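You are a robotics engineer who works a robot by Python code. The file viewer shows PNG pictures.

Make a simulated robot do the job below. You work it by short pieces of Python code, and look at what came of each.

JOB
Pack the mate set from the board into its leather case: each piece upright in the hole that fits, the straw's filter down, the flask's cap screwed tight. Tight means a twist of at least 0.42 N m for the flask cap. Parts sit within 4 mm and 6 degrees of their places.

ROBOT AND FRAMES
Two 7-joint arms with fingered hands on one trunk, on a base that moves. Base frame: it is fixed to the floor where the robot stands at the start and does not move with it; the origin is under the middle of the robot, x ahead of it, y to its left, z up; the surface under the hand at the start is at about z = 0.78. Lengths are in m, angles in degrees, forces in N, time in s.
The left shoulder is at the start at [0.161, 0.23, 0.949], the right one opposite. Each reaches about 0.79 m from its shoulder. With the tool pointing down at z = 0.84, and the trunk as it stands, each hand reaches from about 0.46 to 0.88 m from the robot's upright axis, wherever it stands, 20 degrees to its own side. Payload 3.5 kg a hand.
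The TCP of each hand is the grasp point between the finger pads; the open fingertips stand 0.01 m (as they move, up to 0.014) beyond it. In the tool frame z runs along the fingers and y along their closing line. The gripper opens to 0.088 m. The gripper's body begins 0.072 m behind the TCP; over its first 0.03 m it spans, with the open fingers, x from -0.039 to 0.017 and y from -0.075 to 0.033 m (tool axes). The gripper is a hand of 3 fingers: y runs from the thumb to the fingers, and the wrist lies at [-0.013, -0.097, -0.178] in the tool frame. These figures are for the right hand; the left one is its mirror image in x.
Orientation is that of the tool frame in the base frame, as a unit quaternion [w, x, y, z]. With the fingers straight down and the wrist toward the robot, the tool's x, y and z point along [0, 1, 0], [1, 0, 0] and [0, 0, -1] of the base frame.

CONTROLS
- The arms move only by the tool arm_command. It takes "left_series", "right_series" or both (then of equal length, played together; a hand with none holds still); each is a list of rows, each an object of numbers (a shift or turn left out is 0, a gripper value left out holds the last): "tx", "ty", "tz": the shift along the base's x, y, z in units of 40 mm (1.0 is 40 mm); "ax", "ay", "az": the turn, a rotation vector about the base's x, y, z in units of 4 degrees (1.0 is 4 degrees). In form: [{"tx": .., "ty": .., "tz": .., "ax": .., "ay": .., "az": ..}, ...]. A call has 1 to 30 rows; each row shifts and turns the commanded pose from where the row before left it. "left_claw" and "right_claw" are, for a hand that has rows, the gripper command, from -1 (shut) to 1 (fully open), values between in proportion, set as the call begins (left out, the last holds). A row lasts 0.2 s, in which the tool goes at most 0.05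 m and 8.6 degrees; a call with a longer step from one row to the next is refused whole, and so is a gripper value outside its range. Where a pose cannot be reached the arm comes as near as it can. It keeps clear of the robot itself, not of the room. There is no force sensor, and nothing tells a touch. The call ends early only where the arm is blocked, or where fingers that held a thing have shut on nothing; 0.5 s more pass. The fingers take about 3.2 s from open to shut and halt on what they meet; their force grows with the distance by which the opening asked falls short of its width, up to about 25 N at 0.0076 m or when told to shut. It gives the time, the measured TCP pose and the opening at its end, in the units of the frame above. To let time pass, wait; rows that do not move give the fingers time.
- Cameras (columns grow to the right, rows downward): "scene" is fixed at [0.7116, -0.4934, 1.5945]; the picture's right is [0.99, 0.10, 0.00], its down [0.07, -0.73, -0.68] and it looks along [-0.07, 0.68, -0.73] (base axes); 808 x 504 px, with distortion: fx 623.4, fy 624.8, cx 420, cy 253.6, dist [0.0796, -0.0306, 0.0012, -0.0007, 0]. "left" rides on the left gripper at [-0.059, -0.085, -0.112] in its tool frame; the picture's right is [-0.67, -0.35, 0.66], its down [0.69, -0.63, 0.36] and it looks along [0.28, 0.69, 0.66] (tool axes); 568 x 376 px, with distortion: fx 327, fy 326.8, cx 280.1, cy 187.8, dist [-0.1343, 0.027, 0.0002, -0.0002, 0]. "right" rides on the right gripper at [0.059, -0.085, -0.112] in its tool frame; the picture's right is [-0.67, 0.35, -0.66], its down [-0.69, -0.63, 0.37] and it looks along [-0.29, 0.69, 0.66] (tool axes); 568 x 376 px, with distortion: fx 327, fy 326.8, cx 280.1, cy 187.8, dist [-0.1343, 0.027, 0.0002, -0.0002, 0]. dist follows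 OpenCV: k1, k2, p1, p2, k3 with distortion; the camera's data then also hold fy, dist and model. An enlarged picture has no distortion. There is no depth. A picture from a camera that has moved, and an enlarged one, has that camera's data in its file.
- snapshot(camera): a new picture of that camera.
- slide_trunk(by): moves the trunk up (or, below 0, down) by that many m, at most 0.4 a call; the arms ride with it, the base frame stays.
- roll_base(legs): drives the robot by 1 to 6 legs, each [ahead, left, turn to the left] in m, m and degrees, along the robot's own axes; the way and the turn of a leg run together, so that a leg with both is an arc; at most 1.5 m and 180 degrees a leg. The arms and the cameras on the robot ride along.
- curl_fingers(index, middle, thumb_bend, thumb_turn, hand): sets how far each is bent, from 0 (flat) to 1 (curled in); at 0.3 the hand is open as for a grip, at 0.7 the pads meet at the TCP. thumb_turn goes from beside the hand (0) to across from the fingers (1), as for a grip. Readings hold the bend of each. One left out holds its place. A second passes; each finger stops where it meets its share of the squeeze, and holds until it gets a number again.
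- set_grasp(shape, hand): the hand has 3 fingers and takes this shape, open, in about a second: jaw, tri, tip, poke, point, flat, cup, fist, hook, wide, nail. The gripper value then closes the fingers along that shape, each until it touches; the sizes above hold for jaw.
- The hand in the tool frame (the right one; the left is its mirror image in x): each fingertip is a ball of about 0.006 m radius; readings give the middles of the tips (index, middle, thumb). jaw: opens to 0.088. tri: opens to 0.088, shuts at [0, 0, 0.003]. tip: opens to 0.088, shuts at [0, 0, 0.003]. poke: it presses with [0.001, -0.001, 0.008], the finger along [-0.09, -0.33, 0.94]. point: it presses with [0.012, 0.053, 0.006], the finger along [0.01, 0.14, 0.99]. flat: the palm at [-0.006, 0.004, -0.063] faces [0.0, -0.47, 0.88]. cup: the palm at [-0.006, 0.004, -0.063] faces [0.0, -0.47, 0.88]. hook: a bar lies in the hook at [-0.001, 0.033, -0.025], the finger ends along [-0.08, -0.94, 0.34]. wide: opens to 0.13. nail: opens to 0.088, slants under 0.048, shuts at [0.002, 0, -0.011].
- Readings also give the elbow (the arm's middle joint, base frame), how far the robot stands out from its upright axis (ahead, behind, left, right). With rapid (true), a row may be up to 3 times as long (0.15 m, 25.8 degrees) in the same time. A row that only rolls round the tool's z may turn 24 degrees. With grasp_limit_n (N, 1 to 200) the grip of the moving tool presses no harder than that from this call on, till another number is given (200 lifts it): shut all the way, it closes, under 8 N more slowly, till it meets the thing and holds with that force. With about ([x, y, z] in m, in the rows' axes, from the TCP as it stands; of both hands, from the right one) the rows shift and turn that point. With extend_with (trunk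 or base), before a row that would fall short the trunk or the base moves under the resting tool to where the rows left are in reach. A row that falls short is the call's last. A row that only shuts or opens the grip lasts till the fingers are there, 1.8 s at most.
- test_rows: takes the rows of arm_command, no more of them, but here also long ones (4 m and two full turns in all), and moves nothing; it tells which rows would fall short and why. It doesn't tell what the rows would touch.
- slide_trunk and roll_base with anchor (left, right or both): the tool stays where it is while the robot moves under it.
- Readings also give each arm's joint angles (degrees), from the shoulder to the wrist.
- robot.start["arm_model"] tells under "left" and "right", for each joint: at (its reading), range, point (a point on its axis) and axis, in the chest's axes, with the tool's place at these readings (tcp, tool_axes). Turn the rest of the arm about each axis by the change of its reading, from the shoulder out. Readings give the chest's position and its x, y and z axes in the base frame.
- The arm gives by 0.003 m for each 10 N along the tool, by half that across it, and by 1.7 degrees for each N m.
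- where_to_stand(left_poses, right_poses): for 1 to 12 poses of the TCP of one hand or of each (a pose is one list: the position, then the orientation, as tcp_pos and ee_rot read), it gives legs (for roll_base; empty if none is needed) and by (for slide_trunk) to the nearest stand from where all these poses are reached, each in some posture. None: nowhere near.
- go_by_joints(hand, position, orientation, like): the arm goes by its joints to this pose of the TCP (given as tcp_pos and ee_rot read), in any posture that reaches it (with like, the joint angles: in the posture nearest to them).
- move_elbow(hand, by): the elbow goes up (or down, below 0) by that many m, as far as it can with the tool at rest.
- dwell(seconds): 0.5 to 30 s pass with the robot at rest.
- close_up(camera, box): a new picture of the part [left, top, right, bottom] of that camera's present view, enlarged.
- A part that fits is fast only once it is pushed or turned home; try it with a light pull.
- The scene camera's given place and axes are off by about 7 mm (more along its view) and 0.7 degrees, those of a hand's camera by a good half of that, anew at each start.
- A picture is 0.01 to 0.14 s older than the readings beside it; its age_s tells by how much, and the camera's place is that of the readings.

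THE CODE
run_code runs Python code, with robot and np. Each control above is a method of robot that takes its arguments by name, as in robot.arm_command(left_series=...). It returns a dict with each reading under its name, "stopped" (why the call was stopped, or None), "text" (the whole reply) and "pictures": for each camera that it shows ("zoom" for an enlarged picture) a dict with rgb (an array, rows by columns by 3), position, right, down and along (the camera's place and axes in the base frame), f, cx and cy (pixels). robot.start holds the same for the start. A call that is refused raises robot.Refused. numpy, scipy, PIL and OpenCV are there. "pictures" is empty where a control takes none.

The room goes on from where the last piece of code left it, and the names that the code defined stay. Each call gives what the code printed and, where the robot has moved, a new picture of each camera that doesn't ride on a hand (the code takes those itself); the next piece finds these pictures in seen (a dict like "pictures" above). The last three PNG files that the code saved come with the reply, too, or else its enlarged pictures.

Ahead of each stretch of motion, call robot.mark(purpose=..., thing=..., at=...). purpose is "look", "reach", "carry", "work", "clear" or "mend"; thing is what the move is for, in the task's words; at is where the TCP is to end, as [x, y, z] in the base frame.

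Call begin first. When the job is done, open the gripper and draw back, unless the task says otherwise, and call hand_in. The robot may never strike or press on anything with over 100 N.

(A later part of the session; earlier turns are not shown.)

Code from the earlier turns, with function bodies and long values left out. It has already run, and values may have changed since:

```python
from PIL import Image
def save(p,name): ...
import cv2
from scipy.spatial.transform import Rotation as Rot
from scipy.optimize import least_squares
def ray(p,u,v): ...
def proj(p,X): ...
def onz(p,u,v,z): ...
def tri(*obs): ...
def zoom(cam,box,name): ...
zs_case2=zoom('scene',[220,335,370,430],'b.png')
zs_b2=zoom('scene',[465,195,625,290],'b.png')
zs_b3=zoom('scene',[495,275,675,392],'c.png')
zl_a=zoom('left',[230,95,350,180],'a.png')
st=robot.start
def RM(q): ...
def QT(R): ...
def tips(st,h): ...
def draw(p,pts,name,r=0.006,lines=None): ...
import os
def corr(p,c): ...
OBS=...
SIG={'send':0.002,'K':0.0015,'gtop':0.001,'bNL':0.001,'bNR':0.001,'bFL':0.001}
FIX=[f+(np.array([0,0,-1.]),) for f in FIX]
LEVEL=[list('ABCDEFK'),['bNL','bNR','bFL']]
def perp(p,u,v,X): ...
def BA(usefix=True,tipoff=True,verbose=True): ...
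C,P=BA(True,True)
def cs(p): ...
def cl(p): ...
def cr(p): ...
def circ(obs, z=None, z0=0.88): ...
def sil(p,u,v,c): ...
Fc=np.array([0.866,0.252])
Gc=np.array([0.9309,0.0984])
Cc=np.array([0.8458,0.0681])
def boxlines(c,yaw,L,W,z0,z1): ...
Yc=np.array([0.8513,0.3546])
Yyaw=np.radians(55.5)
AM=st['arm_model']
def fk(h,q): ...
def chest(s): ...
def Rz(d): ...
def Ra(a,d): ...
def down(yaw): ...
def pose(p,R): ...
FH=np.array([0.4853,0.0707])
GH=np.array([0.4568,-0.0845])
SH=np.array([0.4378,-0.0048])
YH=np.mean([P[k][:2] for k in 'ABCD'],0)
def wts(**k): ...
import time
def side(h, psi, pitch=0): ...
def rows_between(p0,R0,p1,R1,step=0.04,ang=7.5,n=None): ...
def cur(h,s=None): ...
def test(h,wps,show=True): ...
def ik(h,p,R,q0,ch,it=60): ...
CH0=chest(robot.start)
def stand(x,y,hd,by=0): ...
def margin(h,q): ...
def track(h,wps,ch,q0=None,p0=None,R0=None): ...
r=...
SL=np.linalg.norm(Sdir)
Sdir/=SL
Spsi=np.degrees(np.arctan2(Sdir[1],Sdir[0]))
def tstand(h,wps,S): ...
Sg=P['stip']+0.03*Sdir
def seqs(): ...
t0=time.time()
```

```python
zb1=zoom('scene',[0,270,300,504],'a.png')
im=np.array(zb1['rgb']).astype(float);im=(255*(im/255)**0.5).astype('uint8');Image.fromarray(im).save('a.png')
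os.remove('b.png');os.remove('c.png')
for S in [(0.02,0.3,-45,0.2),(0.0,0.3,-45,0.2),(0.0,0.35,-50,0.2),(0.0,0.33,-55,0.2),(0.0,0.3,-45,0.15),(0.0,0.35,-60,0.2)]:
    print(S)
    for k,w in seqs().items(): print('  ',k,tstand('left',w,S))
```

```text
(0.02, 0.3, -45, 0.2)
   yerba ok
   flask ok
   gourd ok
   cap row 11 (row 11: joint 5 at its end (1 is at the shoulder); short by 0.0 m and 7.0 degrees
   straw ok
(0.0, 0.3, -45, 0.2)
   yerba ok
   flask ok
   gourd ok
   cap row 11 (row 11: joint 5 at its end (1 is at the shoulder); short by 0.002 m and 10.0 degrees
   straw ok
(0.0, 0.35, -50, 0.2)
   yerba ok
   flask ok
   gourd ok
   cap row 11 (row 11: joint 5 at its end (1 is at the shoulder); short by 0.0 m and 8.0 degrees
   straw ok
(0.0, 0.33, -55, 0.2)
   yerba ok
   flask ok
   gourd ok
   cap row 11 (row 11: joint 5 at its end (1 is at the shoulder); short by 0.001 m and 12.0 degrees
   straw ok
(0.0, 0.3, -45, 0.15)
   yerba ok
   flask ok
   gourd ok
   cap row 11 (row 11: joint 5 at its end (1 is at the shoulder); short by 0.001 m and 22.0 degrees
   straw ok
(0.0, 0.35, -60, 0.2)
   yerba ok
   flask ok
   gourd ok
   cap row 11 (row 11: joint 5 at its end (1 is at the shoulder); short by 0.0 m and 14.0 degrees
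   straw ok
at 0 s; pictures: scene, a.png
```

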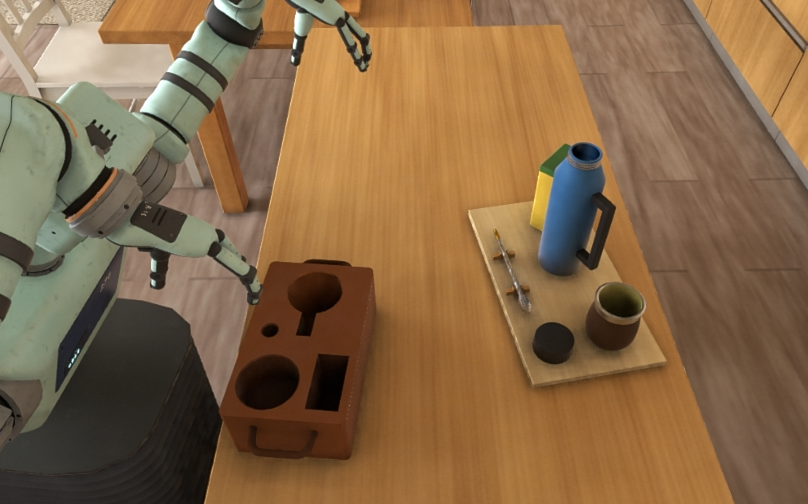

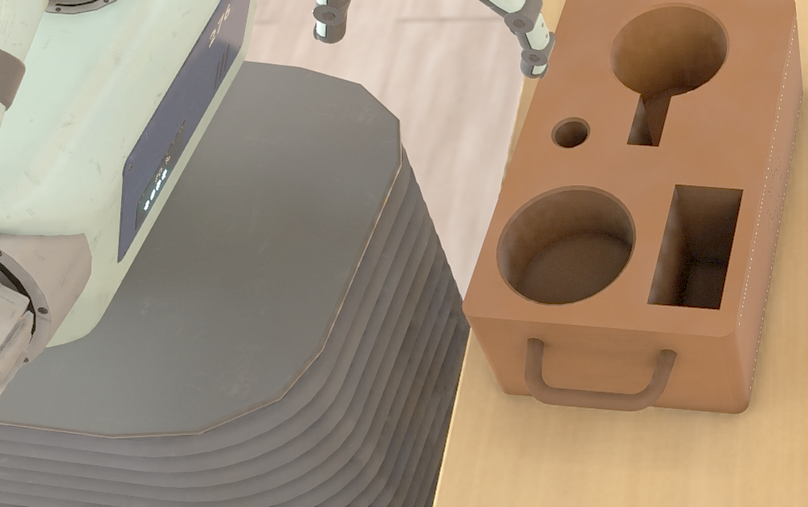

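```python
px=[(251,61),(300,67),(361,84),(399,119),(401,155),(320,352),(279,399),(197,432),(110,435),(0,424)]
for z in (0.58,0.62,0.66):
    q=np.array([onz(cs(zb1),u,v,z) for u,v in px]);print(z,q[:,:2].round(3).tolist(),np.hypot(q[:,0],q[:,1]).max())
for z in (0.0,0.1,0.2,0.3): print(z,onz(cs(zb1),463,297,z))
```

```text
0.58 [[-0.003, 0.255], [0.047, 0.253], [0.112, 0.239], [0.163, 0.203], [0.179, 0.165], [0.181, -0.028], [0.164, -0.07], [0.112, -0.103], [0.046, -0.112], [-0.044, -0.113]] 0.2642937305737729
0.62 [[0.025, 0.226], [0.073, 0.224], [0.136, 0.21], [0.184, 0.176], [0.199, 0.139], [0.201, -0.047], [0.186, -0.087], [0.135, -0.118], [0.072, -0.127], [-0.014, -0.128]] 0.2543903668974621
0.66 [[0.053, 0.196], [0.098, 0.194], [0.159, 0.181], [0.205, 0.148], [0.22, 0.113], [0.222, -0.065], [0.207, -0.104], [0.159, -0.134], [0.098, -0.142], [0.015, -0.143]] 0.25312198332152314
0.0 [0.0385 0.3327 0.    ]
0.1 [0.0801 0.2808 0.1   ]
0.2 [0.1218 0.2289 0.2   ]
0.3 [0.1634 0.177  0.3   ]
at 0 s; pictures: none, as the robot has not moved
```

```python
os.remove('a.png')
robot.mark(purpose='reach',thing='yerba pack',at=[float(Yc[0]),float(Yc[1]),0.917])
st=robot.slide_trunk(by=0.2);print(st['text'])
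```

```text
time: 3.0
left_tcp_pos: [0.4867, 0.3093, 1.3103]
left_ee_rot: [-0.001, 0.707, 0.707, -0.005]
left_grip_width: 0.0875
left_shape: jaw
left_bend: [0.3, 0.3, 0.3, 0.97]
left_fingertips: [[-0.0053, 0.0498, 0.0021], [0.0095, 0.0501, 0.0025], [0.0004, -0.0499, 0.0018]]
left_joint angles: [114.0, 84.0, -60.1, 92.1, 133.6, -118.0, 76.1]
left_elbow: [0.2052, 0.4665, 1.322]
right_tcp_pos: [0.4462, -0.1124, 1.3026]
right_ee_rot: [0.0, 0.707, 0.707, -0.004]
right_grip_width: 0.0876
right_shape: jaw
right_bend: [0.3, 0.3, 0.3, 0.97]
right_fingertips: [[0.0057, 0.0487, 0.002], [-0.009, 0.0496, 0.003], [0.0, -0.0502, 0.001]]
right_joint angles: [138.0, 65.2, -82.6, 101.4, -113.6, 108.5, -148.5]
right_elbow: [0.2334, -0.3744, 1.4002]
trunk travel left (down, up): [-0.244, 0.21]
robot x, y, heading: [0.0002, 0.001, -0.3]
stands out: [0.55, 0.23, 0.532, 0.439]
chest position: [0.0092, 0.0013, 1.168]
chest axes: [[0.9927, -0.0001, -0.121], [0.0, 1.0, -0.0006], [0.121, 0.0006, 0.9927]]
at 3 s; pictures: scene
```

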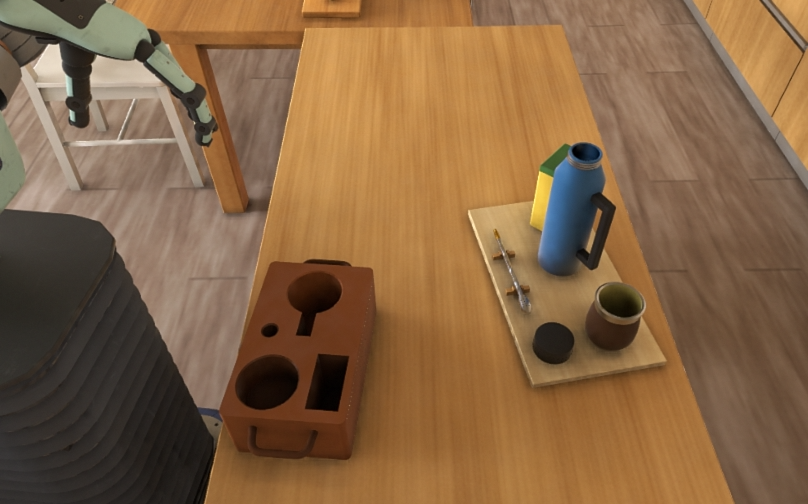

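```python
def seqs():
    d={}
    d['yerba']=[([*Yc,1.0],down(-34.5)),([*Yc,.917],down(-34.5)),([*Yc,1.0],down(-34.5)),([0.65,0.2,1.04],down(-15)),([*YH,1.03],down(1)),([*YH,.912],down(1))]
    d['flask']=[([*Fc,1.07],down(-56)),([*Fc,1.022],down(-56)),([*Fc,1.07],down(-56)),([*FH,1.13],down(-89)),([*FH,1.02],down(-89))]
    d['gourd']=[([*Gc,.93],side('left',-45,55)),([*Gc,.86],side('left',-45,55)),([*Gc,.93],side('left',-45,55)),([*GH,.98],side('left',-105,55)),([*GH,.9],side('left',-105,55))]
    d['cap']=[([*Cc,.87],down(-20)),([*Cc,.805],down(-20)),([*Cc,.9],down(-20)),([*FH,1.07],down(-10)),([*FH,1.03],down(-10))]+[([*FH,1.03],down(-10-25*k)) for k in range(1,7)]
    d['straw']=[([*Sg[:2],.87],side('left',Spsi,65)),(Sg,side('left',Spsi,65)),([*Sg[:2],.9],side('left',Spsi,65)),([*SH,1.06],side('left',-180,155)),([*SH,.95],side('left',-180,155))]
    return d
def short(t): return t if t=='ok' else t.split('(',1)[1].replace('the arm ','').replace(' (1 is at the shoulder)','').replace('short by ','').replace(' degrees','')
for y0 in (0.2,0.27,0.34):
  for hd in (-50,-70,-85):
    S=(0.367-0.118*y0-0.29,y0,hd,0)
    print(np.round(S,3),{k:short(tstand('left',w,S)) for k,w in seqs().items()})
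zb2=zoom('scene',[0,200,300,504],'a.png')
im=np.array(zb2['rgb']).astype(float);im=(255*(im/255)**0.5).astype('uint8');Image.fromarray(im).save('a.png')
R1=robot.snapshot(camera='right')['pictures']['right']; save(R1,'r.png')
L1=robot.snapshot(camera='left')['pictures']['left']; save(L1,'l.png')
```

```text
[  0.053   0.2   -50.      0.   ] {'yerba': 'ok', 'flask': 'ok', 'gourd': 'ok', 'cap': 'row 6: joint 3, 4 at its end; 0.002 m and 25.0', 'straw': 'row 4: joint 4 at its end; 0.26 m and 75.0'}
[  0.053   0.2   -70.      0.   ] {'yerba': 'ok', 'flask': 'row 5: joint 4 at its end; 0.067 m and 0.0; the last pose is in', 'gourd': 'row 4: joint 4 at its end; 0.094 m and 10.0', 'cap': 'row 4: joint 1, 4 at its end; 0.085 m and 2.0 degree', 'straw': 'row 4: joint 4 at its end; 0.31 m and 89.0; the last pose is'}
[  0.053   0.2   -85.      0.   ] {'yerba': 'row 5: joint 1, 4 at its end; 0.215 m and 11.0', 'flask': 'row 5: joint 4 at its end; 0.097 m and 0.0; the last pose is in', 'gourd': 'row 4: joint 1, 4 at its end; 0.144 m and 17.0; the last pos', 'cap': 'row 4: joint 1, 4 at its end; 0.135 m and 3.0 de', 'straw': 'row 4: joint 4 at its end; 0.312 m and 90.0; the last pose i'}
[  0.045   0.27  -50.      0.   ] {'yerba': 'ok', 'flask': 'ok', 'gourd': 'row 2: is stretched; 0.032 m and 0.0', 'cap': 'ok', 'straw': 'ok'}
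[  0.045   0.27  -70.      0.   ] {'yerba': 'ok', 'flask': 'ok', 'gourd': 'ok', 'cap': 'row 6: joint 1, 4 at its end; 0.003 m and 9.0', 'straw': 'row 4: joint 1, 4 at its end; 0.262 m and 76.0'}
[  0.045   0.27  -85.      0.   ] {'yerba': 'ok', 'flask': 'row 5: joint 4 at its end; 0.046 m and 0.0; the last pose is in', 'gourd': 'row 4: joint 4, 7 at its end; 0.043 m and 5.0', 'cap': 'row 4: joint 1, 4 at its end; 0.074 m and 2.0 degree', 'straw': 'row 4: joint 4 at its end; 0.31 m and 89.0; the last pose is'}
[  0.037   0.34  -50.      0.   ] {'yerba': 'ok', 'flask': 'ok', 'gourd': 'row 1: is stretched; 0.04 m and 8.0', 'cap': 'row 1: is stretched; 0.021 m and 1.0', 'straw': 'ok'}
[  0.037   0.34  -70.      0.   ] {'yerba': 'ok', 'flask': 'ok', 'gourd': 'ok', 'cap': 'ok', 'straw': 'ok'}
[  0.037   0.34  -85.      0.   ] {'yerba': 'ok', 'flask': 'ok', 'gourd': 'ok', 'cap': 'ok', 'straw': 'row 4: joint 1, 4 at its end; 0.247 m and 70.0'}
at 3 s; pictures: scene, a.png, r.png, l.png
```

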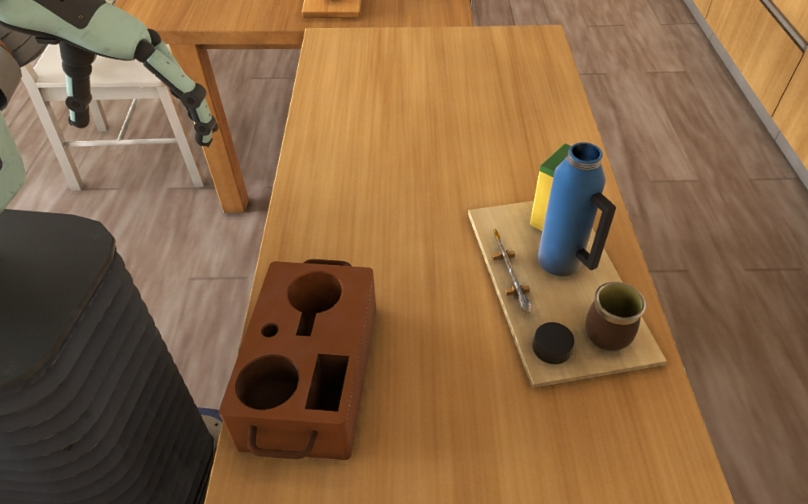

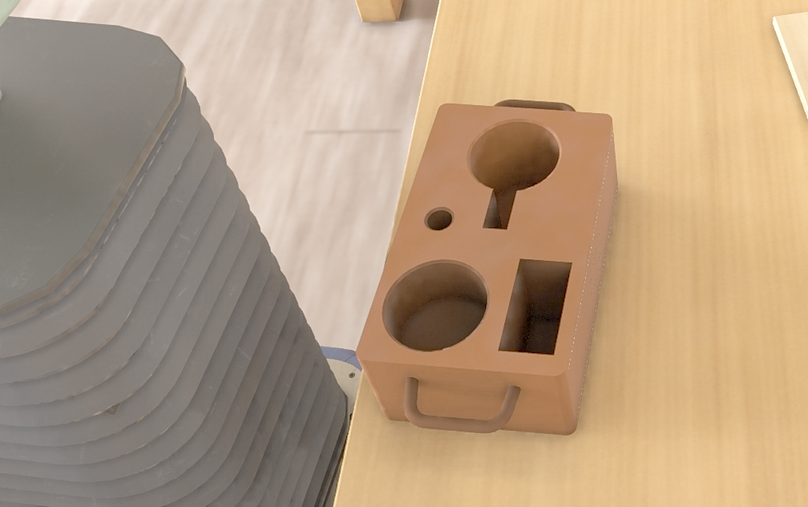

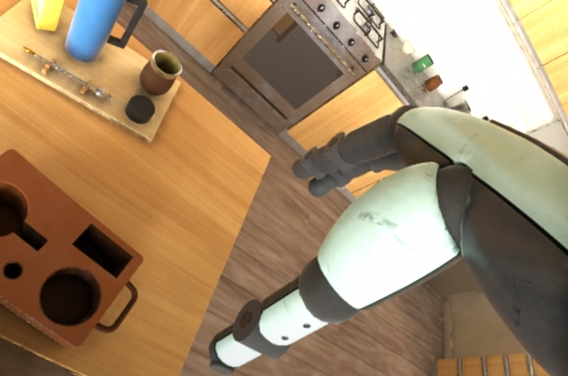

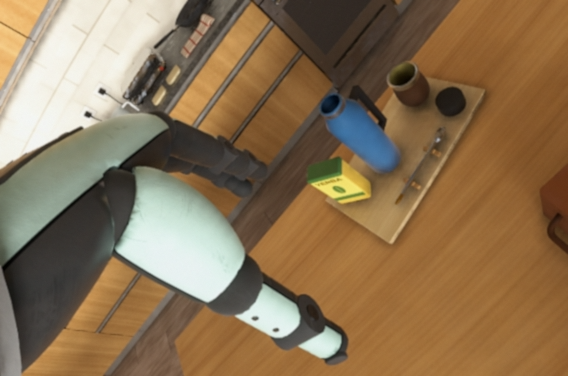

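```python
for f in ('a.png','r.png','l.png'): os.remove(f)
S=(0.048,0.34,-68,0)
res={k:short(tstand('left',w,S)) for k,w in seqs().items()};print(res)
if all(v=='ok' for v in res.values()):
    th=np.radians(-68);V=np.array([[np.sin(th),-(1-np.cos(th))],[1-np.cos(th),np.sin(th)]])/th
    a,l=np.linalg.solve(V,[S[0],S[1]]);print(a,l)
    st=robot.roll_base(legs=[[float(a),float(l),-68.0]]);print(st['text'])
```

```text
{'yerba': 'ok', 'flask': 'ok', 'gourd': 'ok', 'cap': 'ok', 'straw': 'ok'}
-0.15953113086279197 0.3276053656224616
time: 7.0
left_tcp_pos: [0.5191, 0.0145, 1.3124]
left_ee_rot: [-0.003, 0.981, 0.196, -0.002]
left_grip_width: 0.0875
left_shape: jaw
left_bend: [0.3, 0.3, 0.3, 0.97]
left_fingertips: [[-0.0053, 0.0498, 0.0021], [0.0095, 0.0501, 0.0025], [0.0004, -0.0499, 0.0018]]
left_joint angles: [114.2, 84.0, -60.1, 92.1, 133.7, -118.1, 76.1]
left_elbow: [0.5545, 0.3309, 1.3187]
right_tcp_pos: [0.1135, -0.1126, 1.3041]
right_ee_rot: [0.0, 0.981, 0.195, -0.003]
right_grip_width: 0.0876
right_shape: jaw
right_bend: [0.3, 0.3, 0.3, 0.97]
right_fingertips: [[0.0057, 0.0487, 0.002], [-0.009, 0.0496, 0.003], [0.0, -0.0502, 0.001]]
right_joint angles: [138.2, 65.2, -82.5, 101.5, -113.6, 108.6, -148.5]
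right_elbow: [-0.2073, -0.0178, 1.4003]
trunk travel left (down, up): [-0.244, 0.21]
robot x, y, heading: [0.0455, 0.3371, -67.4]
stands out: [0.548, 0.25, 0.532, 0.439]
chest position: [0.0531, 0.3344, 1.1682]
chest axes: [[0.3802, -0.9171, -0.1202], [0.9237, 0.3831, -0.0009], [0.0469, -0.1107, 0.9927]]
cut short: leg 1
at 7 s; pictures: scene
```

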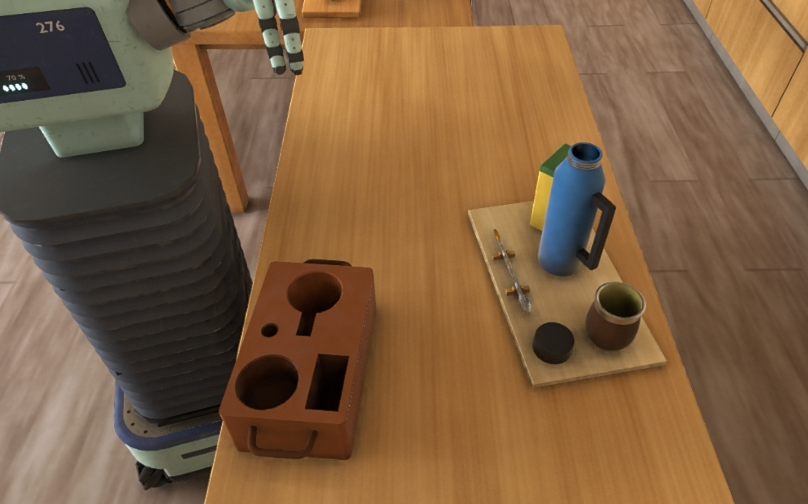

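```python
print(st['stopped'])
a=zoom('scene',[495,275,675,392],'a.png');b=zoom('scene',[220,335,370,430],'a.png')
def shift(p,q):
    g=lambda z:cv2.cvtColor(np.array(z['rgb']).astype('uint8'),cv2.COLOR_RGB2GRAY).astype('float32')
    return cv2.phaseCorrelate(g(p),g(q))
print(shift(a,zs_b3),shift(b,zs_case2))
zs_fl2=zoom('scene',[220,0,355,85],'a.png');st_a=st
draw(cs(zs_fl2),tips(st,'left'),'a.png');print(proj(cs(zs_fl2),tips(st,'left')))
c=zoom('scene',[130,60,330,400],'b.png')
print([onz(cs(seen['scene']),u,v,0.93) for u,v in [(192,88),(198,178),(186,200),(165,208),(10,220)]])
L2=robot.snapshot(camera='left')['pictures']['left']; save(L2,'l.png')
```

```text
None
((-0.014093759956949725, -0.010277931252858252), 0.9132986181312137) ((-0.07442587842768944, -0.024911596202173314), 0.5161482719727505)
[[353.9043 438.2725]
 [457.1404 425.9081]
 [302.3881 107.9841]]
[array([0.1564, 0.5049, 0.93  ]), array([0.2569, 0.2505, 0.93  ]), array([0.2565, 0.1969, 0.93  ]), array([0.2312, 0.1757, 0.93  ]), array([0.0143, 0.1261, 0.93  ])]
at 7 s; pictures: a.png, b.png, l.png
```

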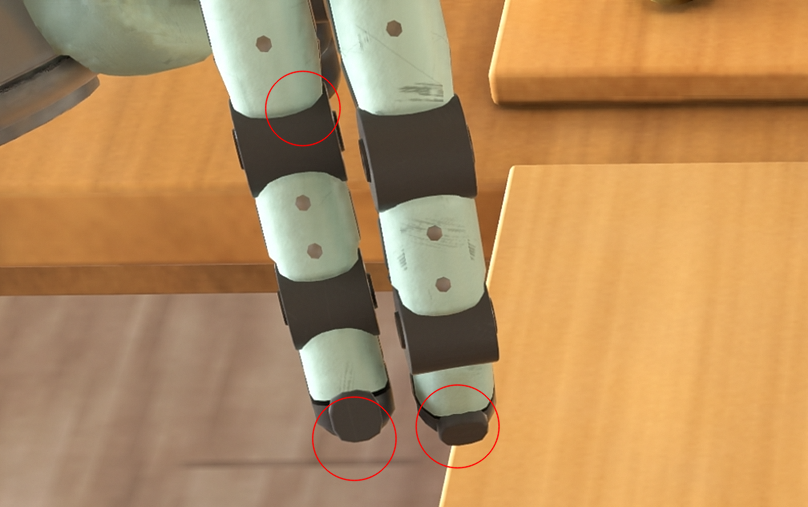

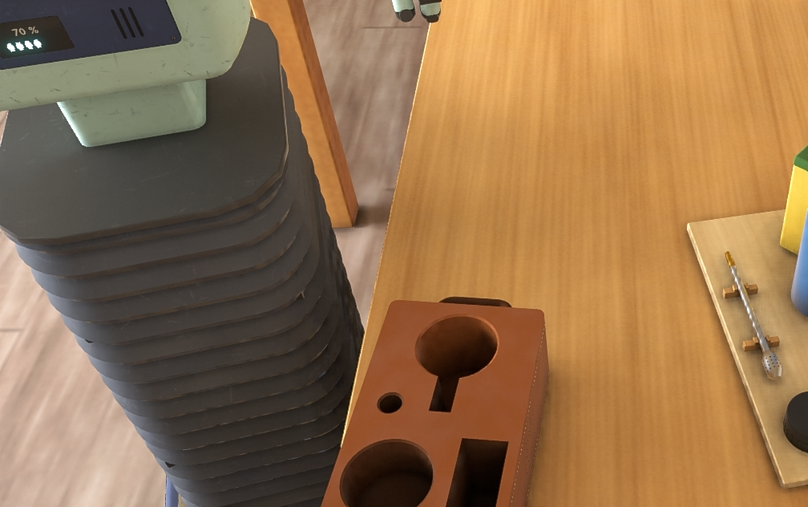

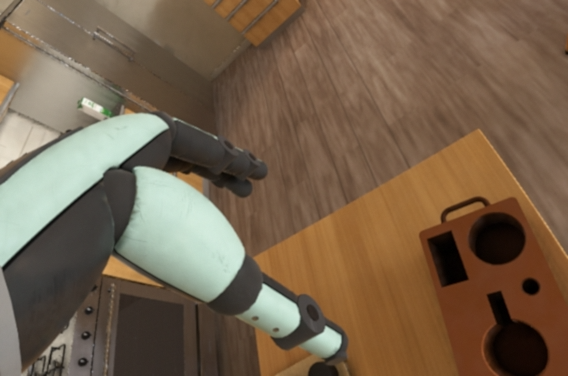

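```python
for f in ('a.png','b.png','l.png'): os.remove(f)
zl2_a=zoom('left',[410,220,560,325],'a.png')
print({k:proj(cl(zl2_a),P[k])[0] for k in 'ABCDEF'})
```

```text
{'A': array([204.1894, 192.6005]), 'B': array([110.2356, 214.5169]), 'C': array([53.9452, 57.0297]), 'D': array([137.2814,  29.7935]), 'E': array([322.0019, 233.0304]), 'F': array([268.5978, 244.0417])}
at 7 s; pictures: a.png
```

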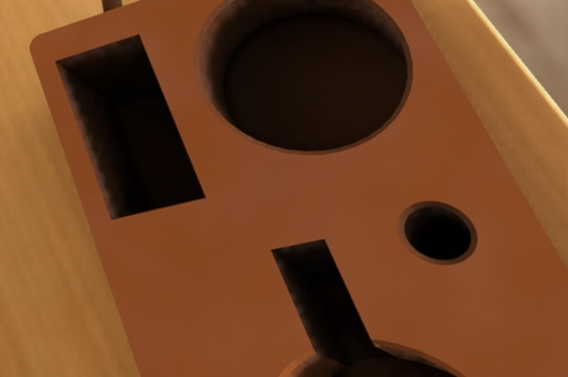

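```python
for k,uv in dict(A=(205.5,197.5),B=(111,219.5),C=(55,61.5),D=(139,34.5),E=(324.5,238.5),F=(270.5,249.5)).items(): OBS[k].append(('l',zl2_a)+uv)
t2=tips(st_a,'left');FIX+= [('s',zs_fl2,353,401,t2[0],np.array([0,0,-1.])),('s',zs_fl2,455,397,t2[1],np.array([0,0,-1.]))]
def pkey(c,p): return (c,)+tuple(np.round(p['position'],4))
def BA(verbose=True):
    names=list(OBS)
    keys=sorted({pkey(c,p) for n in names for c,p,u,v in OBS[n] if c!='s'})
    X0=[P[n] if n in P else tri(*[(p,u,v) for c,p,u,v in OBS[n]])[0] for n in names]
    nk=19+6*len(keys)
    x0=np.concatenate([C['s'],C['l'],C['r'],[-0.005],np.zeros(6*len(keys)),np.ravel(X0)])
    ps={'s':np.array([.005,.005,.008]+[np.radians(.5)]*3),'l':np.array([.003,.003,.004]+[np.radians(.3)]*3)};ps['r']=ps['l']
    def prep(c,p,u,v):
        A=np.stack([p['right'],p['down'],p['along']],1);U,_,Vt=np.linalg.svd(A);A=U@Vt
        return np.array(p['position']),A,A.T@ray(p,u,v)[1]
    ob=[(n,c,pkey(c,p))+prep(c,p,u,v) for n in names for c,p,u,v in OBS[n]]
    fx=[(c,X,zd)+prep(c,p,u,v) for c,p,u,v,X,zd in FIX]
    def e(o,A,d,cc,X):
        o=o+A@cc[:3];d=A@(d+np.cross(cc[3:],d));d=d/np.linalg.norm(d);w=X-o;return w-(w@d)*d
    def f(x):
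        C={'s':x[0:6],'l':x[6:12],'r':x[12:18]};P=dict(zip(names,x[nk:].reshape(-1,3)));D=dict(zip(keys,x[19:nk].reshape(-1,6)))
        r=[C[k]/ps[k] for k in 'slr']+[[x[18]/0.006]]+[D[k]/np.array([.0005]*3+[np.radians(.12)]*3) for k in keys]
        for n,c,k,o,A,d in ob: r.append(e(o,A,d,C[c]+D.get(k,0),P[n])/SIG.get(n,0.0004))
        for c,X,zd,o,A,d in fx: r.append(e(o,A,d,C[c],X+x[18]*zd)/0.0008)
        for g in LEVEL:
            z=np.array([P[n][2] for n in g]); r.append((z-z.mean())/0.0002)
        return np.concatenate(r)
    s=least_squares(f,x0,x_scale=0.001,max_nfev=5)
    x=s.x;C_={'s':x[0:6],'l':x[6:12],'r':x[12:18]};P_=dict(zip(names,x[nk:].reshape(-1,3)))
    sd=np.sqrt(np.diag(np.linalg.inv(s.jac.T@s.jac)))
    print('cost',round(s.cost,1),'tipoff',round(x[18],4))
    for k in 'slr': print(k,C_[k][:3],np.degrees(C_[k][3:]))
    for k,d in zip(keys,x[19:nk].reshape(-1,6)): print(k[0],np.array(k[1:]),d[:3],np.degrees(d[3:]))
    for i,n in enumerate(names):
        if n in('A','C','E','bNL','ftop','gtop','stip') or n not in P: print(n,P_[n],sd[nk+3*i:nk+3+3*i],(P_[n]-P[n]) if n in P else '')
    return C_,P_
P0=dict(P)
C,P=BA()

def path_rows(p0,R0,wps,v=0.045,w=8.0,blend=0.04):
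    # wps: (pos,R[,speed per row]); corners rounded, soft start and stop
    Ps=[np.array(p0,float)]+[np.array(q[0],float) for q in wps];Rs=[R0]+[q[1] for q in wps];Vs=[q[2] if len(q)>2 else v for q in wps]
    n=len(wps);rv=[Rot.from_matrix(Rs[i+1]@Rs[i].T).as_rotvec() for i in range(n)]
    T=np.array([max(np.linalg.norm(Ps[i+1]-Ps[i])/Vs[i],np.degrees(np.linalg.norm(rv[i]))/w,1e-3) for i in range(n)])
    t0=np.concatenate([[0],np.cumsum(T)]);W=2.0 if t0[-1]>1 else 0.01
    N=int(np.ceil(t0[-1]+W));out=[];poses=[];pp,RR=Ps[0],R0
    for k in range(1,N+1):
        ts=(t0[-1]+W)*k/N-np.linspace(0,W,41)
        fr=[np.clip((ts-t0[i])/T[i],0,1).mean() for i in range(n)]
        p=Ps[0]+sum(fr[i]*(Ps[i+1]-Ps[i]) for i in range(n));R=R0
        for i in range(n): R=Rot.from_rotvec(rv[i]*fr[i]).as_matrix()@R
        out+=rows_between(pp,RR,p,R,n=1);pp,RR=p,R;poses.append((p,R))
    return out,poses
def report(h='left',tgt=None):
    p,R=cur(h)
    print('t',st['time'],'stopped',st['stopped'],'tcp',p,'w',st[h+'_grip_width'],'q',st[h+'_joint angles'],'elbow',st[h+'_elbow'])
    if tgt is not None: print('  err mm',(1000*(p-np.array(tgt[0]))).round(1),'deg',np.degrees(Rot.from_matrix(R@tgt[1].T).as_rotvec()).round(2))
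    print('  tips',st[h+'_fingertips'],'bend',st[h+'_bend'],'chest',st['chest position'])
    extra=[k for k in st if k not in robot.start]
    for k in extra: print('  ',k,st[k])
def move(wps,h='left',claw=None,lim=None,start=None,**kw):
    global st
    p0,R0=start if start is not None else cur(h)
    rows,poses=path_rows(p0,R0,wps,**kw)
    for i in range(0,len(rows),30):
        a={h+'_series':rows[i:i+30]}
        if i==0:
            t=robot.test_rows(**a).get(h+' hand would fall short')
            if t and not str(t).startswith('no'): print('WOULD FALL SHORT',t);return False
        if claw is not None: a[h+'_claw']=claw
        if lim is not None: a['grasp_limit_n']=lim
        st=robot.arm_command(**a)
        if st['stopped']: break
    report(h,wps[-1]);return not st['stopped']
def grip(claw,h='left',lim=None,n=1):
    global st
    a={h+'_series':[{}]*n,h+'_claw':claw}
    if lim is not None: a['grasp_limit_n']=lim
    st=robot.arm_command(**a);report(h)
def clawfor(w): return float(np.clip(2*w/0.088-1,-1,1))
wp=[([0.74,0.33,1.14],down(-42)),([*Yc,1.02],down(-34.5)),([*Yc,0.965],down(-34.5),0.03)]
rows,poses=path_rows(*cur('left'),wp);print(len(rows));print(robot.test_rows(left_series=rows)['text'])
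for q,e,pts in track('left',wp+[([*Yc,.915],down(-34.5))],chest(st)): print(q.round(),round(e,4),pts[3],pts[5])
```

```text
cost 12.5 tipoff -0.006
s [-0.0079 -0.0021 -0.009 ] [ 0.041  -0.3108 -0.0986]
l [ 0.0011  0.0016 -0.0036] [-0.0175  0.0335  0.1357]
r [-0.0021  0.0004  0.0039] [-0.1981  0.0339  0.3874]
l [0.4    0.2515 1.2254] [-0.      0.0001 -0.    ] [-0.0488  0.0109  0.0479]
l [0.4326 0.0701 1.4271] [ 0.     -0.0001  0.    ] [ 0.0439 -0.0016 -0.0179]
r [ 0.3571 -0.0547  1.2173] [ 0.0001 -0.0001  0.    ] [-0.005   0.0366  0.0651]
A [ 0.5137 -0.0363  0.8845] [0.0007 0.0007 0.0025] [0.0003 0.0001 0.0006]
C [ 0.5578 -0.1187  0.8845] [0.0008 0.0007 0.0025] [0.0003 0.0002 0.0006]
E [ 0.4761 -0.01    0.8845] [0.0007 0.0007 0.0025] [0.0003 0.0002 0.0006]
bNL [0.8163 0.0026 0.7941] [0.0015 0.0013 0.003 ] [0.0005 0.0001 0.0011]
ftop [0.8661 0.2521 1.0309] [0.0011 0.0014 0.0025] [0.0002 0.     0.0012]
gtop [0.9309 0.0986 0.8867] [0.0017 0.0016 0.0029] [ 0.0004 -0.      0.0013]
stip [0.7518 0.3021 0.8114] [0.0011 0.0016 0.0029] [0.0006 0.     0.001 ]
17
every row is in reach
left fingertips at the last pose, as now bent (base frame): [[0.888, 0.323, 0.965], [0.896, 0.334, 0.964], [0.809, 0.383, 0.966]]
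[100. 142. -88. 103. 122. -77.  30.] 0.0 [0.4755 0.5995 1.2533] [0.6764 0.4043 1.3178]
[ 108.  129. -120.   78.  118.  -50.   11.] 0.0003 [0.5262 0.551  1.2403] [0.7784 0.4199 1.1979]
[ 111.  126. -133.   78.  120.  -37.    5.] 0.0001 [0.5347 0.5405 1.2359] [0.7785 0.4199 1.1428]
[ 109.  119. -147.   75.  137.  -22.  -11.] 0.004 [0.5507 0.5124 1.2417] [0.779  0.4185 1.0945]
at 7 s; pictures: scene
```

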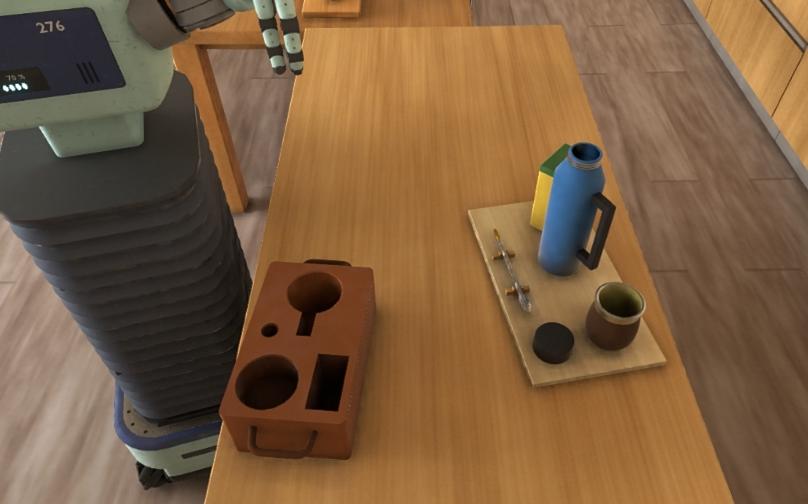

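```python
Yc=Yc+[0.0003,0];FH=FH+[.0003,.0001];GH=GH+[.0003,.0002];SH=SH+[.0003,.0002];YH=np.mean([P[k][:2] for k in 'ABCD'],0);zc=P['A'][2];zb=P['bNL'][2];zt=0.9376
Fc=Fc+[.0002,0];Gc=Gc+[.0004,0];Cc=Cc+[.0005,0]
robot.mark(purpose='reach',thing='yerba pack',at=[float(Yc[0]),float(Yc[1]),0.913])
move(wp,claw=clawfor(0.066))
L3=robot.snapshot(camera='left')['pictures']['left']
LN=boxlines(Yc,Yyaw,0.078,0.037,zb,zt)
draw(cl(L3),[],'l.png',lines=LN)
zs3=zoom('scene',[480,70,640,190],'a.png');draw(cs(zs3),tips(st,'left')+[0,0,0.006],'a.png',lines=LN)
```

```text
t 11.3 stopped None tcp [0.85   0.3549 0.9671] w 0.0681 q [112.5, 128.2, -132.5, 78.2, 118.0, -39.1, 6.4] elbow [0.5276, 0.5446, 1.2325]
  err mm [-1.3  0.3  2.1] deg [ 0.01 -0.26 -0.22]
  tips [[-0.0052, 0.0394, 0.0033], [0.0095, 0.0386, 0.0041], [0.0002, -0.0393, 0.0024]] bend [0.4, 0.4, 0.38, 0.98] chest [0.0519, 0.3357, 1.1686]
   left joints allow a turn about the tool's z of [20.0, -140.0]
at 11 s; pictures: scene, l.png, a.png
```

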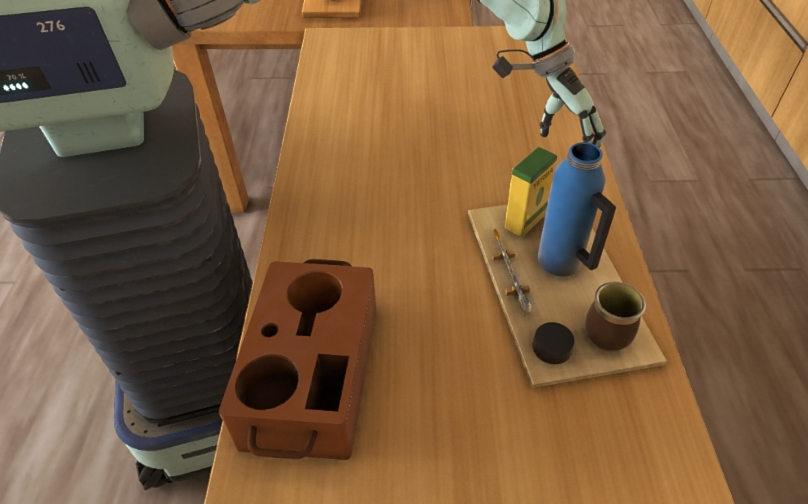

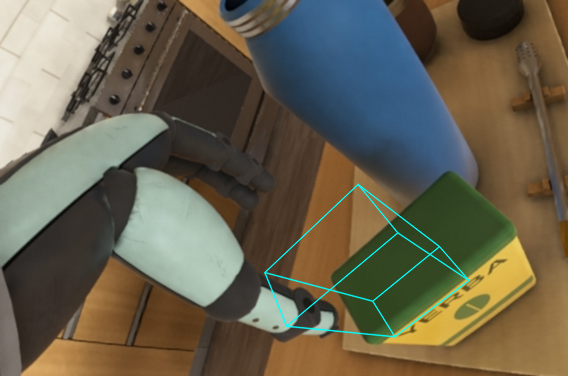

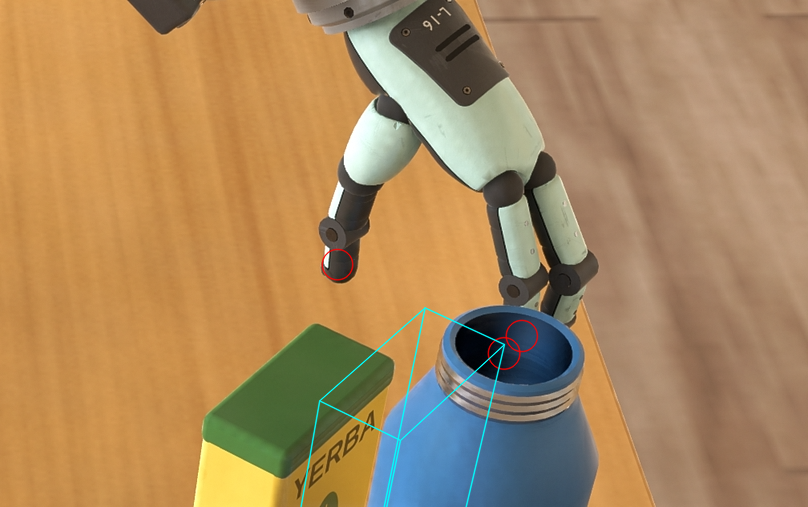

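```python
os.remove('l.png')
a=zoom('scene',[495,275,675,392],'a.png');b=zoom('scene',[220,335,370,430],'a.png')
print(shift(a,zs_b3),shift(b,zs_case2))
zs4=zoom('scene',[465,138,625,240],'a.png')
zl4=zoom('left',[300,160,568,360],'b.png')
zl4b=zoom('left',[400,0,568,260],'c.png')
```

```text
((-0.011376025377046517, 0.0006949335255512779), 0.9146078067429272) ((-0.06708551872173985, -0.0113337448555626), 0.5183988206180525)
at 11 s; pictures: a.png, b.png, c.png
```

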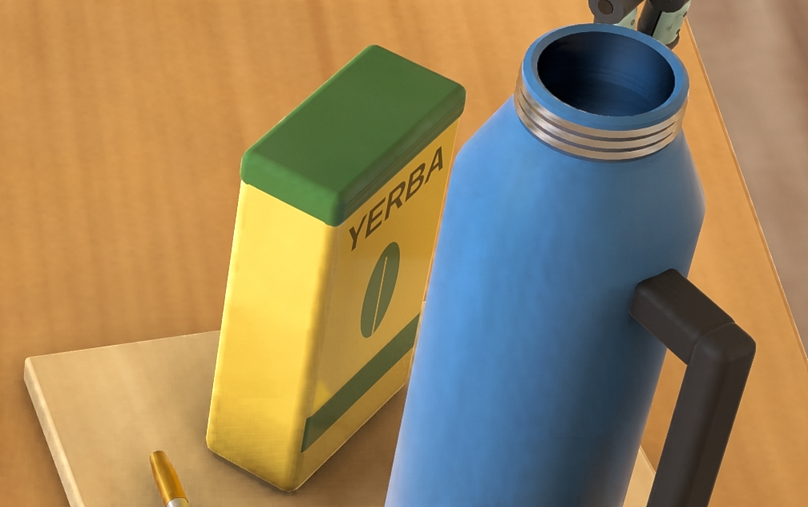

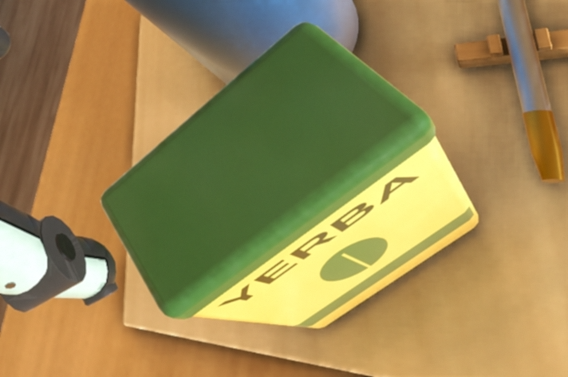

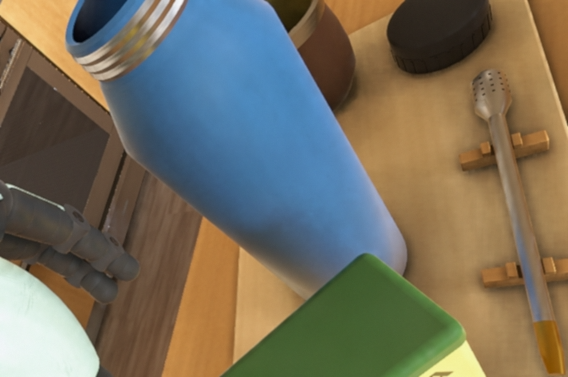

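```python
OBS['gold']+=[('l',zl4,538,112)];OBS['stip']+=[('l',zl4,552,179)];OBS['sneck']+=[('l',zl4b,497,117)]
OBS['bFR']=[('l',zl4,125,325),('l',zl_a,213,326)];SIG['bFR']=0.001;SIG['stip']=0.0008;SIG['sneck']=0.0008;SIG['gold']=0.0008;LEVEL[1].append('bFR')
C,P=BA()
def raybox(o,d,c,R,hs):
    o=R.T@(o-c);d=R.T@d;t=-o@d+np.linspace(-0.12,0.12,481)
    q=np.abs(o+t[:,None]*d)-hs
    return (np.linalg.norm(np.maximum(q,0),axis=1)+np.minimum(q.max(1),0)).min()
obsY=[(cs(zs4),[(270,131),(310,97),(355,58),(385,48),(420,65),(455,82),(233,240),(222,320),(211,400),(220,457),(270,483),(320,472),(360,434),(400,393),(447,190),(432,265)]),
      (cl(zl4),[(120,178),(200,108),(280,39),(330,35),(370,68),(415,105),(112,220),(135,262),(157,301),(450,163),(470,200),(440,250),(360,301)])]
rays=[ray(p,u,v) for p,L in obsY for u,v in L]
def f(x):
    r=0.004
    return np.array([raybox(o,d,np.array([x[0],x[1],(x[5]+x[6])/2]),Rz(x[2]*1000),np.array([x[3],x[4],x[5]-x[6]])/2-r)-r for o,d in rays])
s=least_squares(f,[0.81,0.35,0.0555,0.078,0.037,zt,zb],diff_step=1e-4);print(s.x,(s.fun*1000).round(1))
Yc=s.x[:2].copy();Yyaw=np.radians(s.x[2]*1000);YL,YW,zt=s.x[3:6];YHt=s.x[5]-s.x[6]
LN=boxlines(Yc,Yyaw,YL,YW,s.x[6],zt);draw(cs(zs4),[],'a.png',lines=LN);draw(cl(zl4),[],'b.png',lines=LN);os.remove('c.png')
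```

```text
cost 13.7 tipoff -0.0061
s [-0.0075 -0.0019 -0.008 ] [ 0.0673 -0.3728 -0.0624]
l [ 0.0008  0.0016 -0.0029] [-0.01    0.0653  0.0872]
r [-0.002   0.0003  0.0039] [-0.2116  0.0348  0.38  ]
l [0.4    0.2515 1.2254] [ 0.0001  0.0001 -0.0001] [-0.0481  0.0639  0.0423]
l [0.4326 0.0701 1.4271] [ 0.     -0.0001 -0.    ] [ 0.0359  0.0228 -0.017 ]
l [0.7461 0.3556 1.0798] [-0.0002 -0.      0.0002] [ 0.0093 -0.0785 -0.0029]
r [ 0.3571 -0.0547  1.2173] [ 0.0001 -0.0002  0.    ] [-0.0029  0.0366  0.0637]
A [ 0.5134 -0.0364  0.8855] [0.0006 0.0007 0.0023] [-0.0003 -0.0001  0.0009]
C [ 0.5573 -0.1185  0.8854] [0.0007 0.0007 0.0023] [-0.0004  0.0001  0.0009]
E [ 0.4759 -0.0101  0.8855] [0.0006 0.0007 0.0023] [-0.0003 -0.0001  0.0009]
bNL [0.8153 0.0026 0.7951] [0.0012 0.0011 0.0026] [-0.001 -0.     0.001]
ftop [0.8653 0.2521 1.0307] [0.0009 0.001  0.0023] [-0.0008 -0.     -0.0001]
gtop [0.9299 0.0985 0.8872] [0.0014 0.0011 0.0026] [-0.001  -0.0001  0.0004]
stip [0.7511 0.3016 0.812 ] [0.001  0.0009 0.0025] [-0.0007 -0.0005  0.0006]
bFR [0.9014 0.4272 0.7951] [0.0017 0.0015 0.0026] 
[0.8067 0.3416 0.0559 0.0807 0.0406 0.9373 0.7967] [ 0.1 -0.1 -0.1  0.4  0.2  0.  -0.5 -0.4 -0.3 -0.4 -0.8  0.4  0.8  0.3
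 -0.2 -0.3 -0.3 -0.3 -0.5  0.8  0.5  0.3 -0.3 -0.   0.  -0.  -0.1  1.
  0.3]
at 11 s; pictures: a.png, b.png
```

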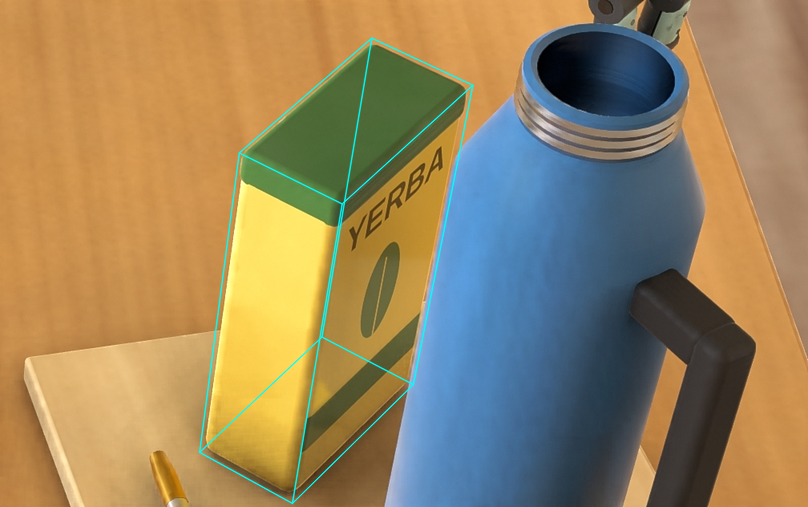

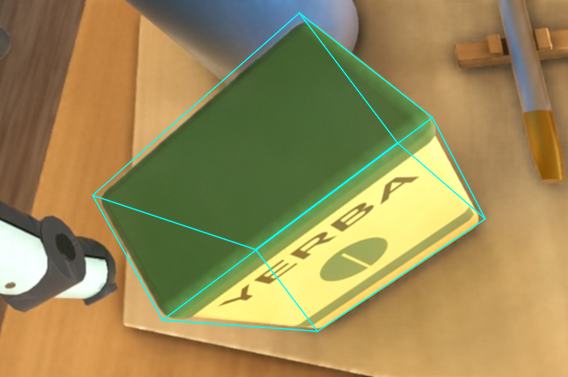

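```python
RY=down(np.degrees(Yyaw)-90)
gY=np.array([*Yc,0.912])-0.001*RY[:,0]
robot.mark(purpose='reach',thing='yerba pack',at=gY.tolist())
ref=zoom('scene',[495,185,545,240],'a.png')
move([(gY+[0,0,0.045],RY,0.03)])
now=zoom('scene',[495,185,545,240],'a.png')
def diff(p,q):
    a,b=[cv2.GaussianBlur(np.array(z['rgb']).astype('float32'),(0,0),2) for z in(p,q)]
    return float((np.abs(a/a.mean()-b/b.mean()).max(2)>0.35).mean())
d=diff(ref,now);print('changed',d)
if d<0.01: move([(gY,RY,0.02)])
zs5=zoom('scene',[465,120,625,240],'a.png');zl5=robot.snapshot(camera='left')['pictures']['left']
draw(cs(zs5),[],'a.png',lines=LN);draw(cl(zl5),[],'b.png',lines=LN)
```

```text
t 12.6 stopped None tcp [0.8047 0.3408 0.9578] w 0.0681 q [104.4, 132.4, -125.9, 92.9, 102.5, -36.5, 23.4] elbow [0.5145, 0.5648, 1.2414]
  err mm [-1.4  0.   0.8] deg [ 0.05  0.15 -0.14]
  tips [[-0.0052, 0.0394, 0.0033], [0.0095, 0.0386, 0.0041], [0.0002, -0.0393, 0.0024]] bend [0.4, 0.4, 0.38, 0.98] chest [0.0519, 0.3356, 1.1685]
   left joints allow a turn about the tool's z of [60.0, 0.0]
changed 0.0
t 14.0 stopped None tcp [0.8069 0.3404 0.9107] w 0.0681 q [94.1, 124.7, -130.7, 91.3, 102.1, -19.2, 22.3] elbow [0.5327, 0.5345, 1.2557]
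  err mm [ 0.8 -0.4 -1.3] deg [ 0.05 -0.1   0.43]
  tips [[-0.0052, 0.0394, 0.0033], [0.0095, 0.0386, 0.0041], [0.0002, -0.0393, 0.0024]] bend [0.4, 0.4, 0.38, 0.98] chest [0.0518, 0.3354, 1.1682]
   left joints allow a turn about the tool's z of [0.0, 0.0]
at 14 s; pictures: scene, a.png, b.png
```

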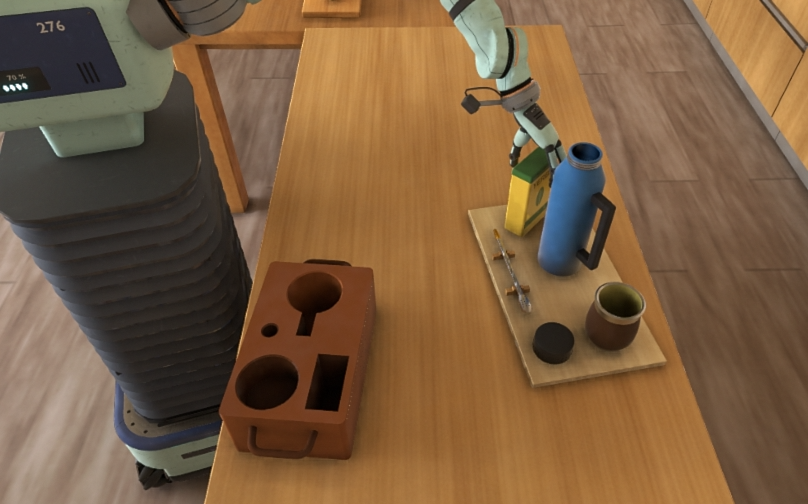

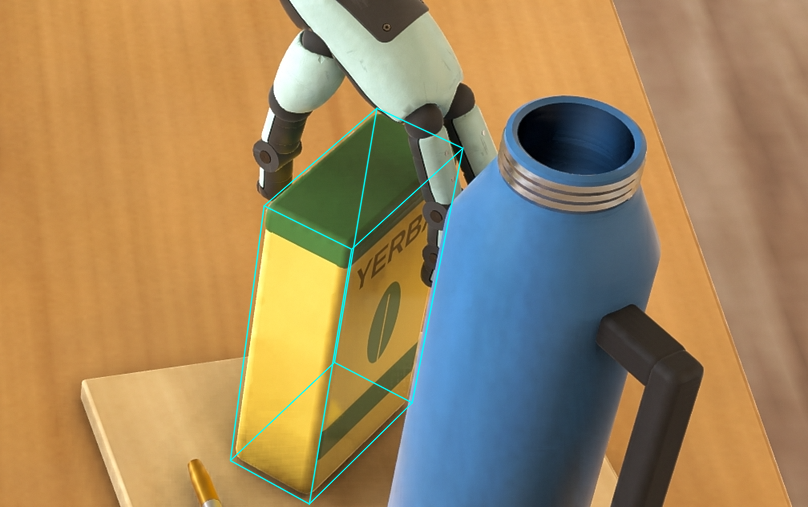

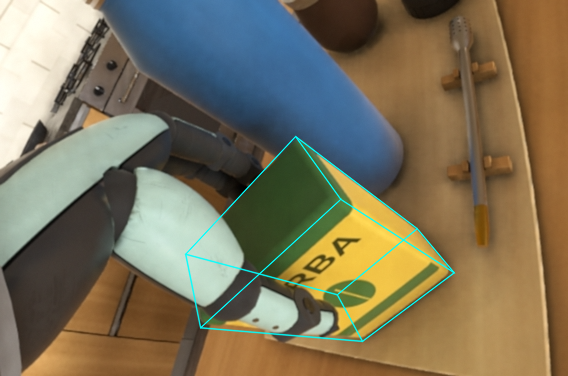

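```python
grip(-1,lim=18)
zs5=zoom('scene',[465,120,625,240],'a.png');zl5=robot.snapshot(camera='left')['pictures']['left']
draw(cs(zs5),[],'a.png',lines=LN);draw(cl(zl5),[],'b.png',lines=LN)
```

```text
t 16.2 stopped None tcp [0.807  0.3403 0.9106] w 0.0314 q [94.1, 124.7, -130.7, 91.3, 102.1, -19.2, 22.3] elbow [0.5327, 0.5345, 1.2557]
  tips [[-0.0042, 0.0188, 0.0036], [0.0098, 0.0191, 0.003], [-0.0004, -0.0277, 0.0037]] bend [0.58, 0.58, 0.55, 1.0] chest [0.052, 0.3355, 1.1682]
   left joints allow a turn about the tool's z of [0.0, 0.0]
at 16 s; pictures: scene, a.png, b.png
```

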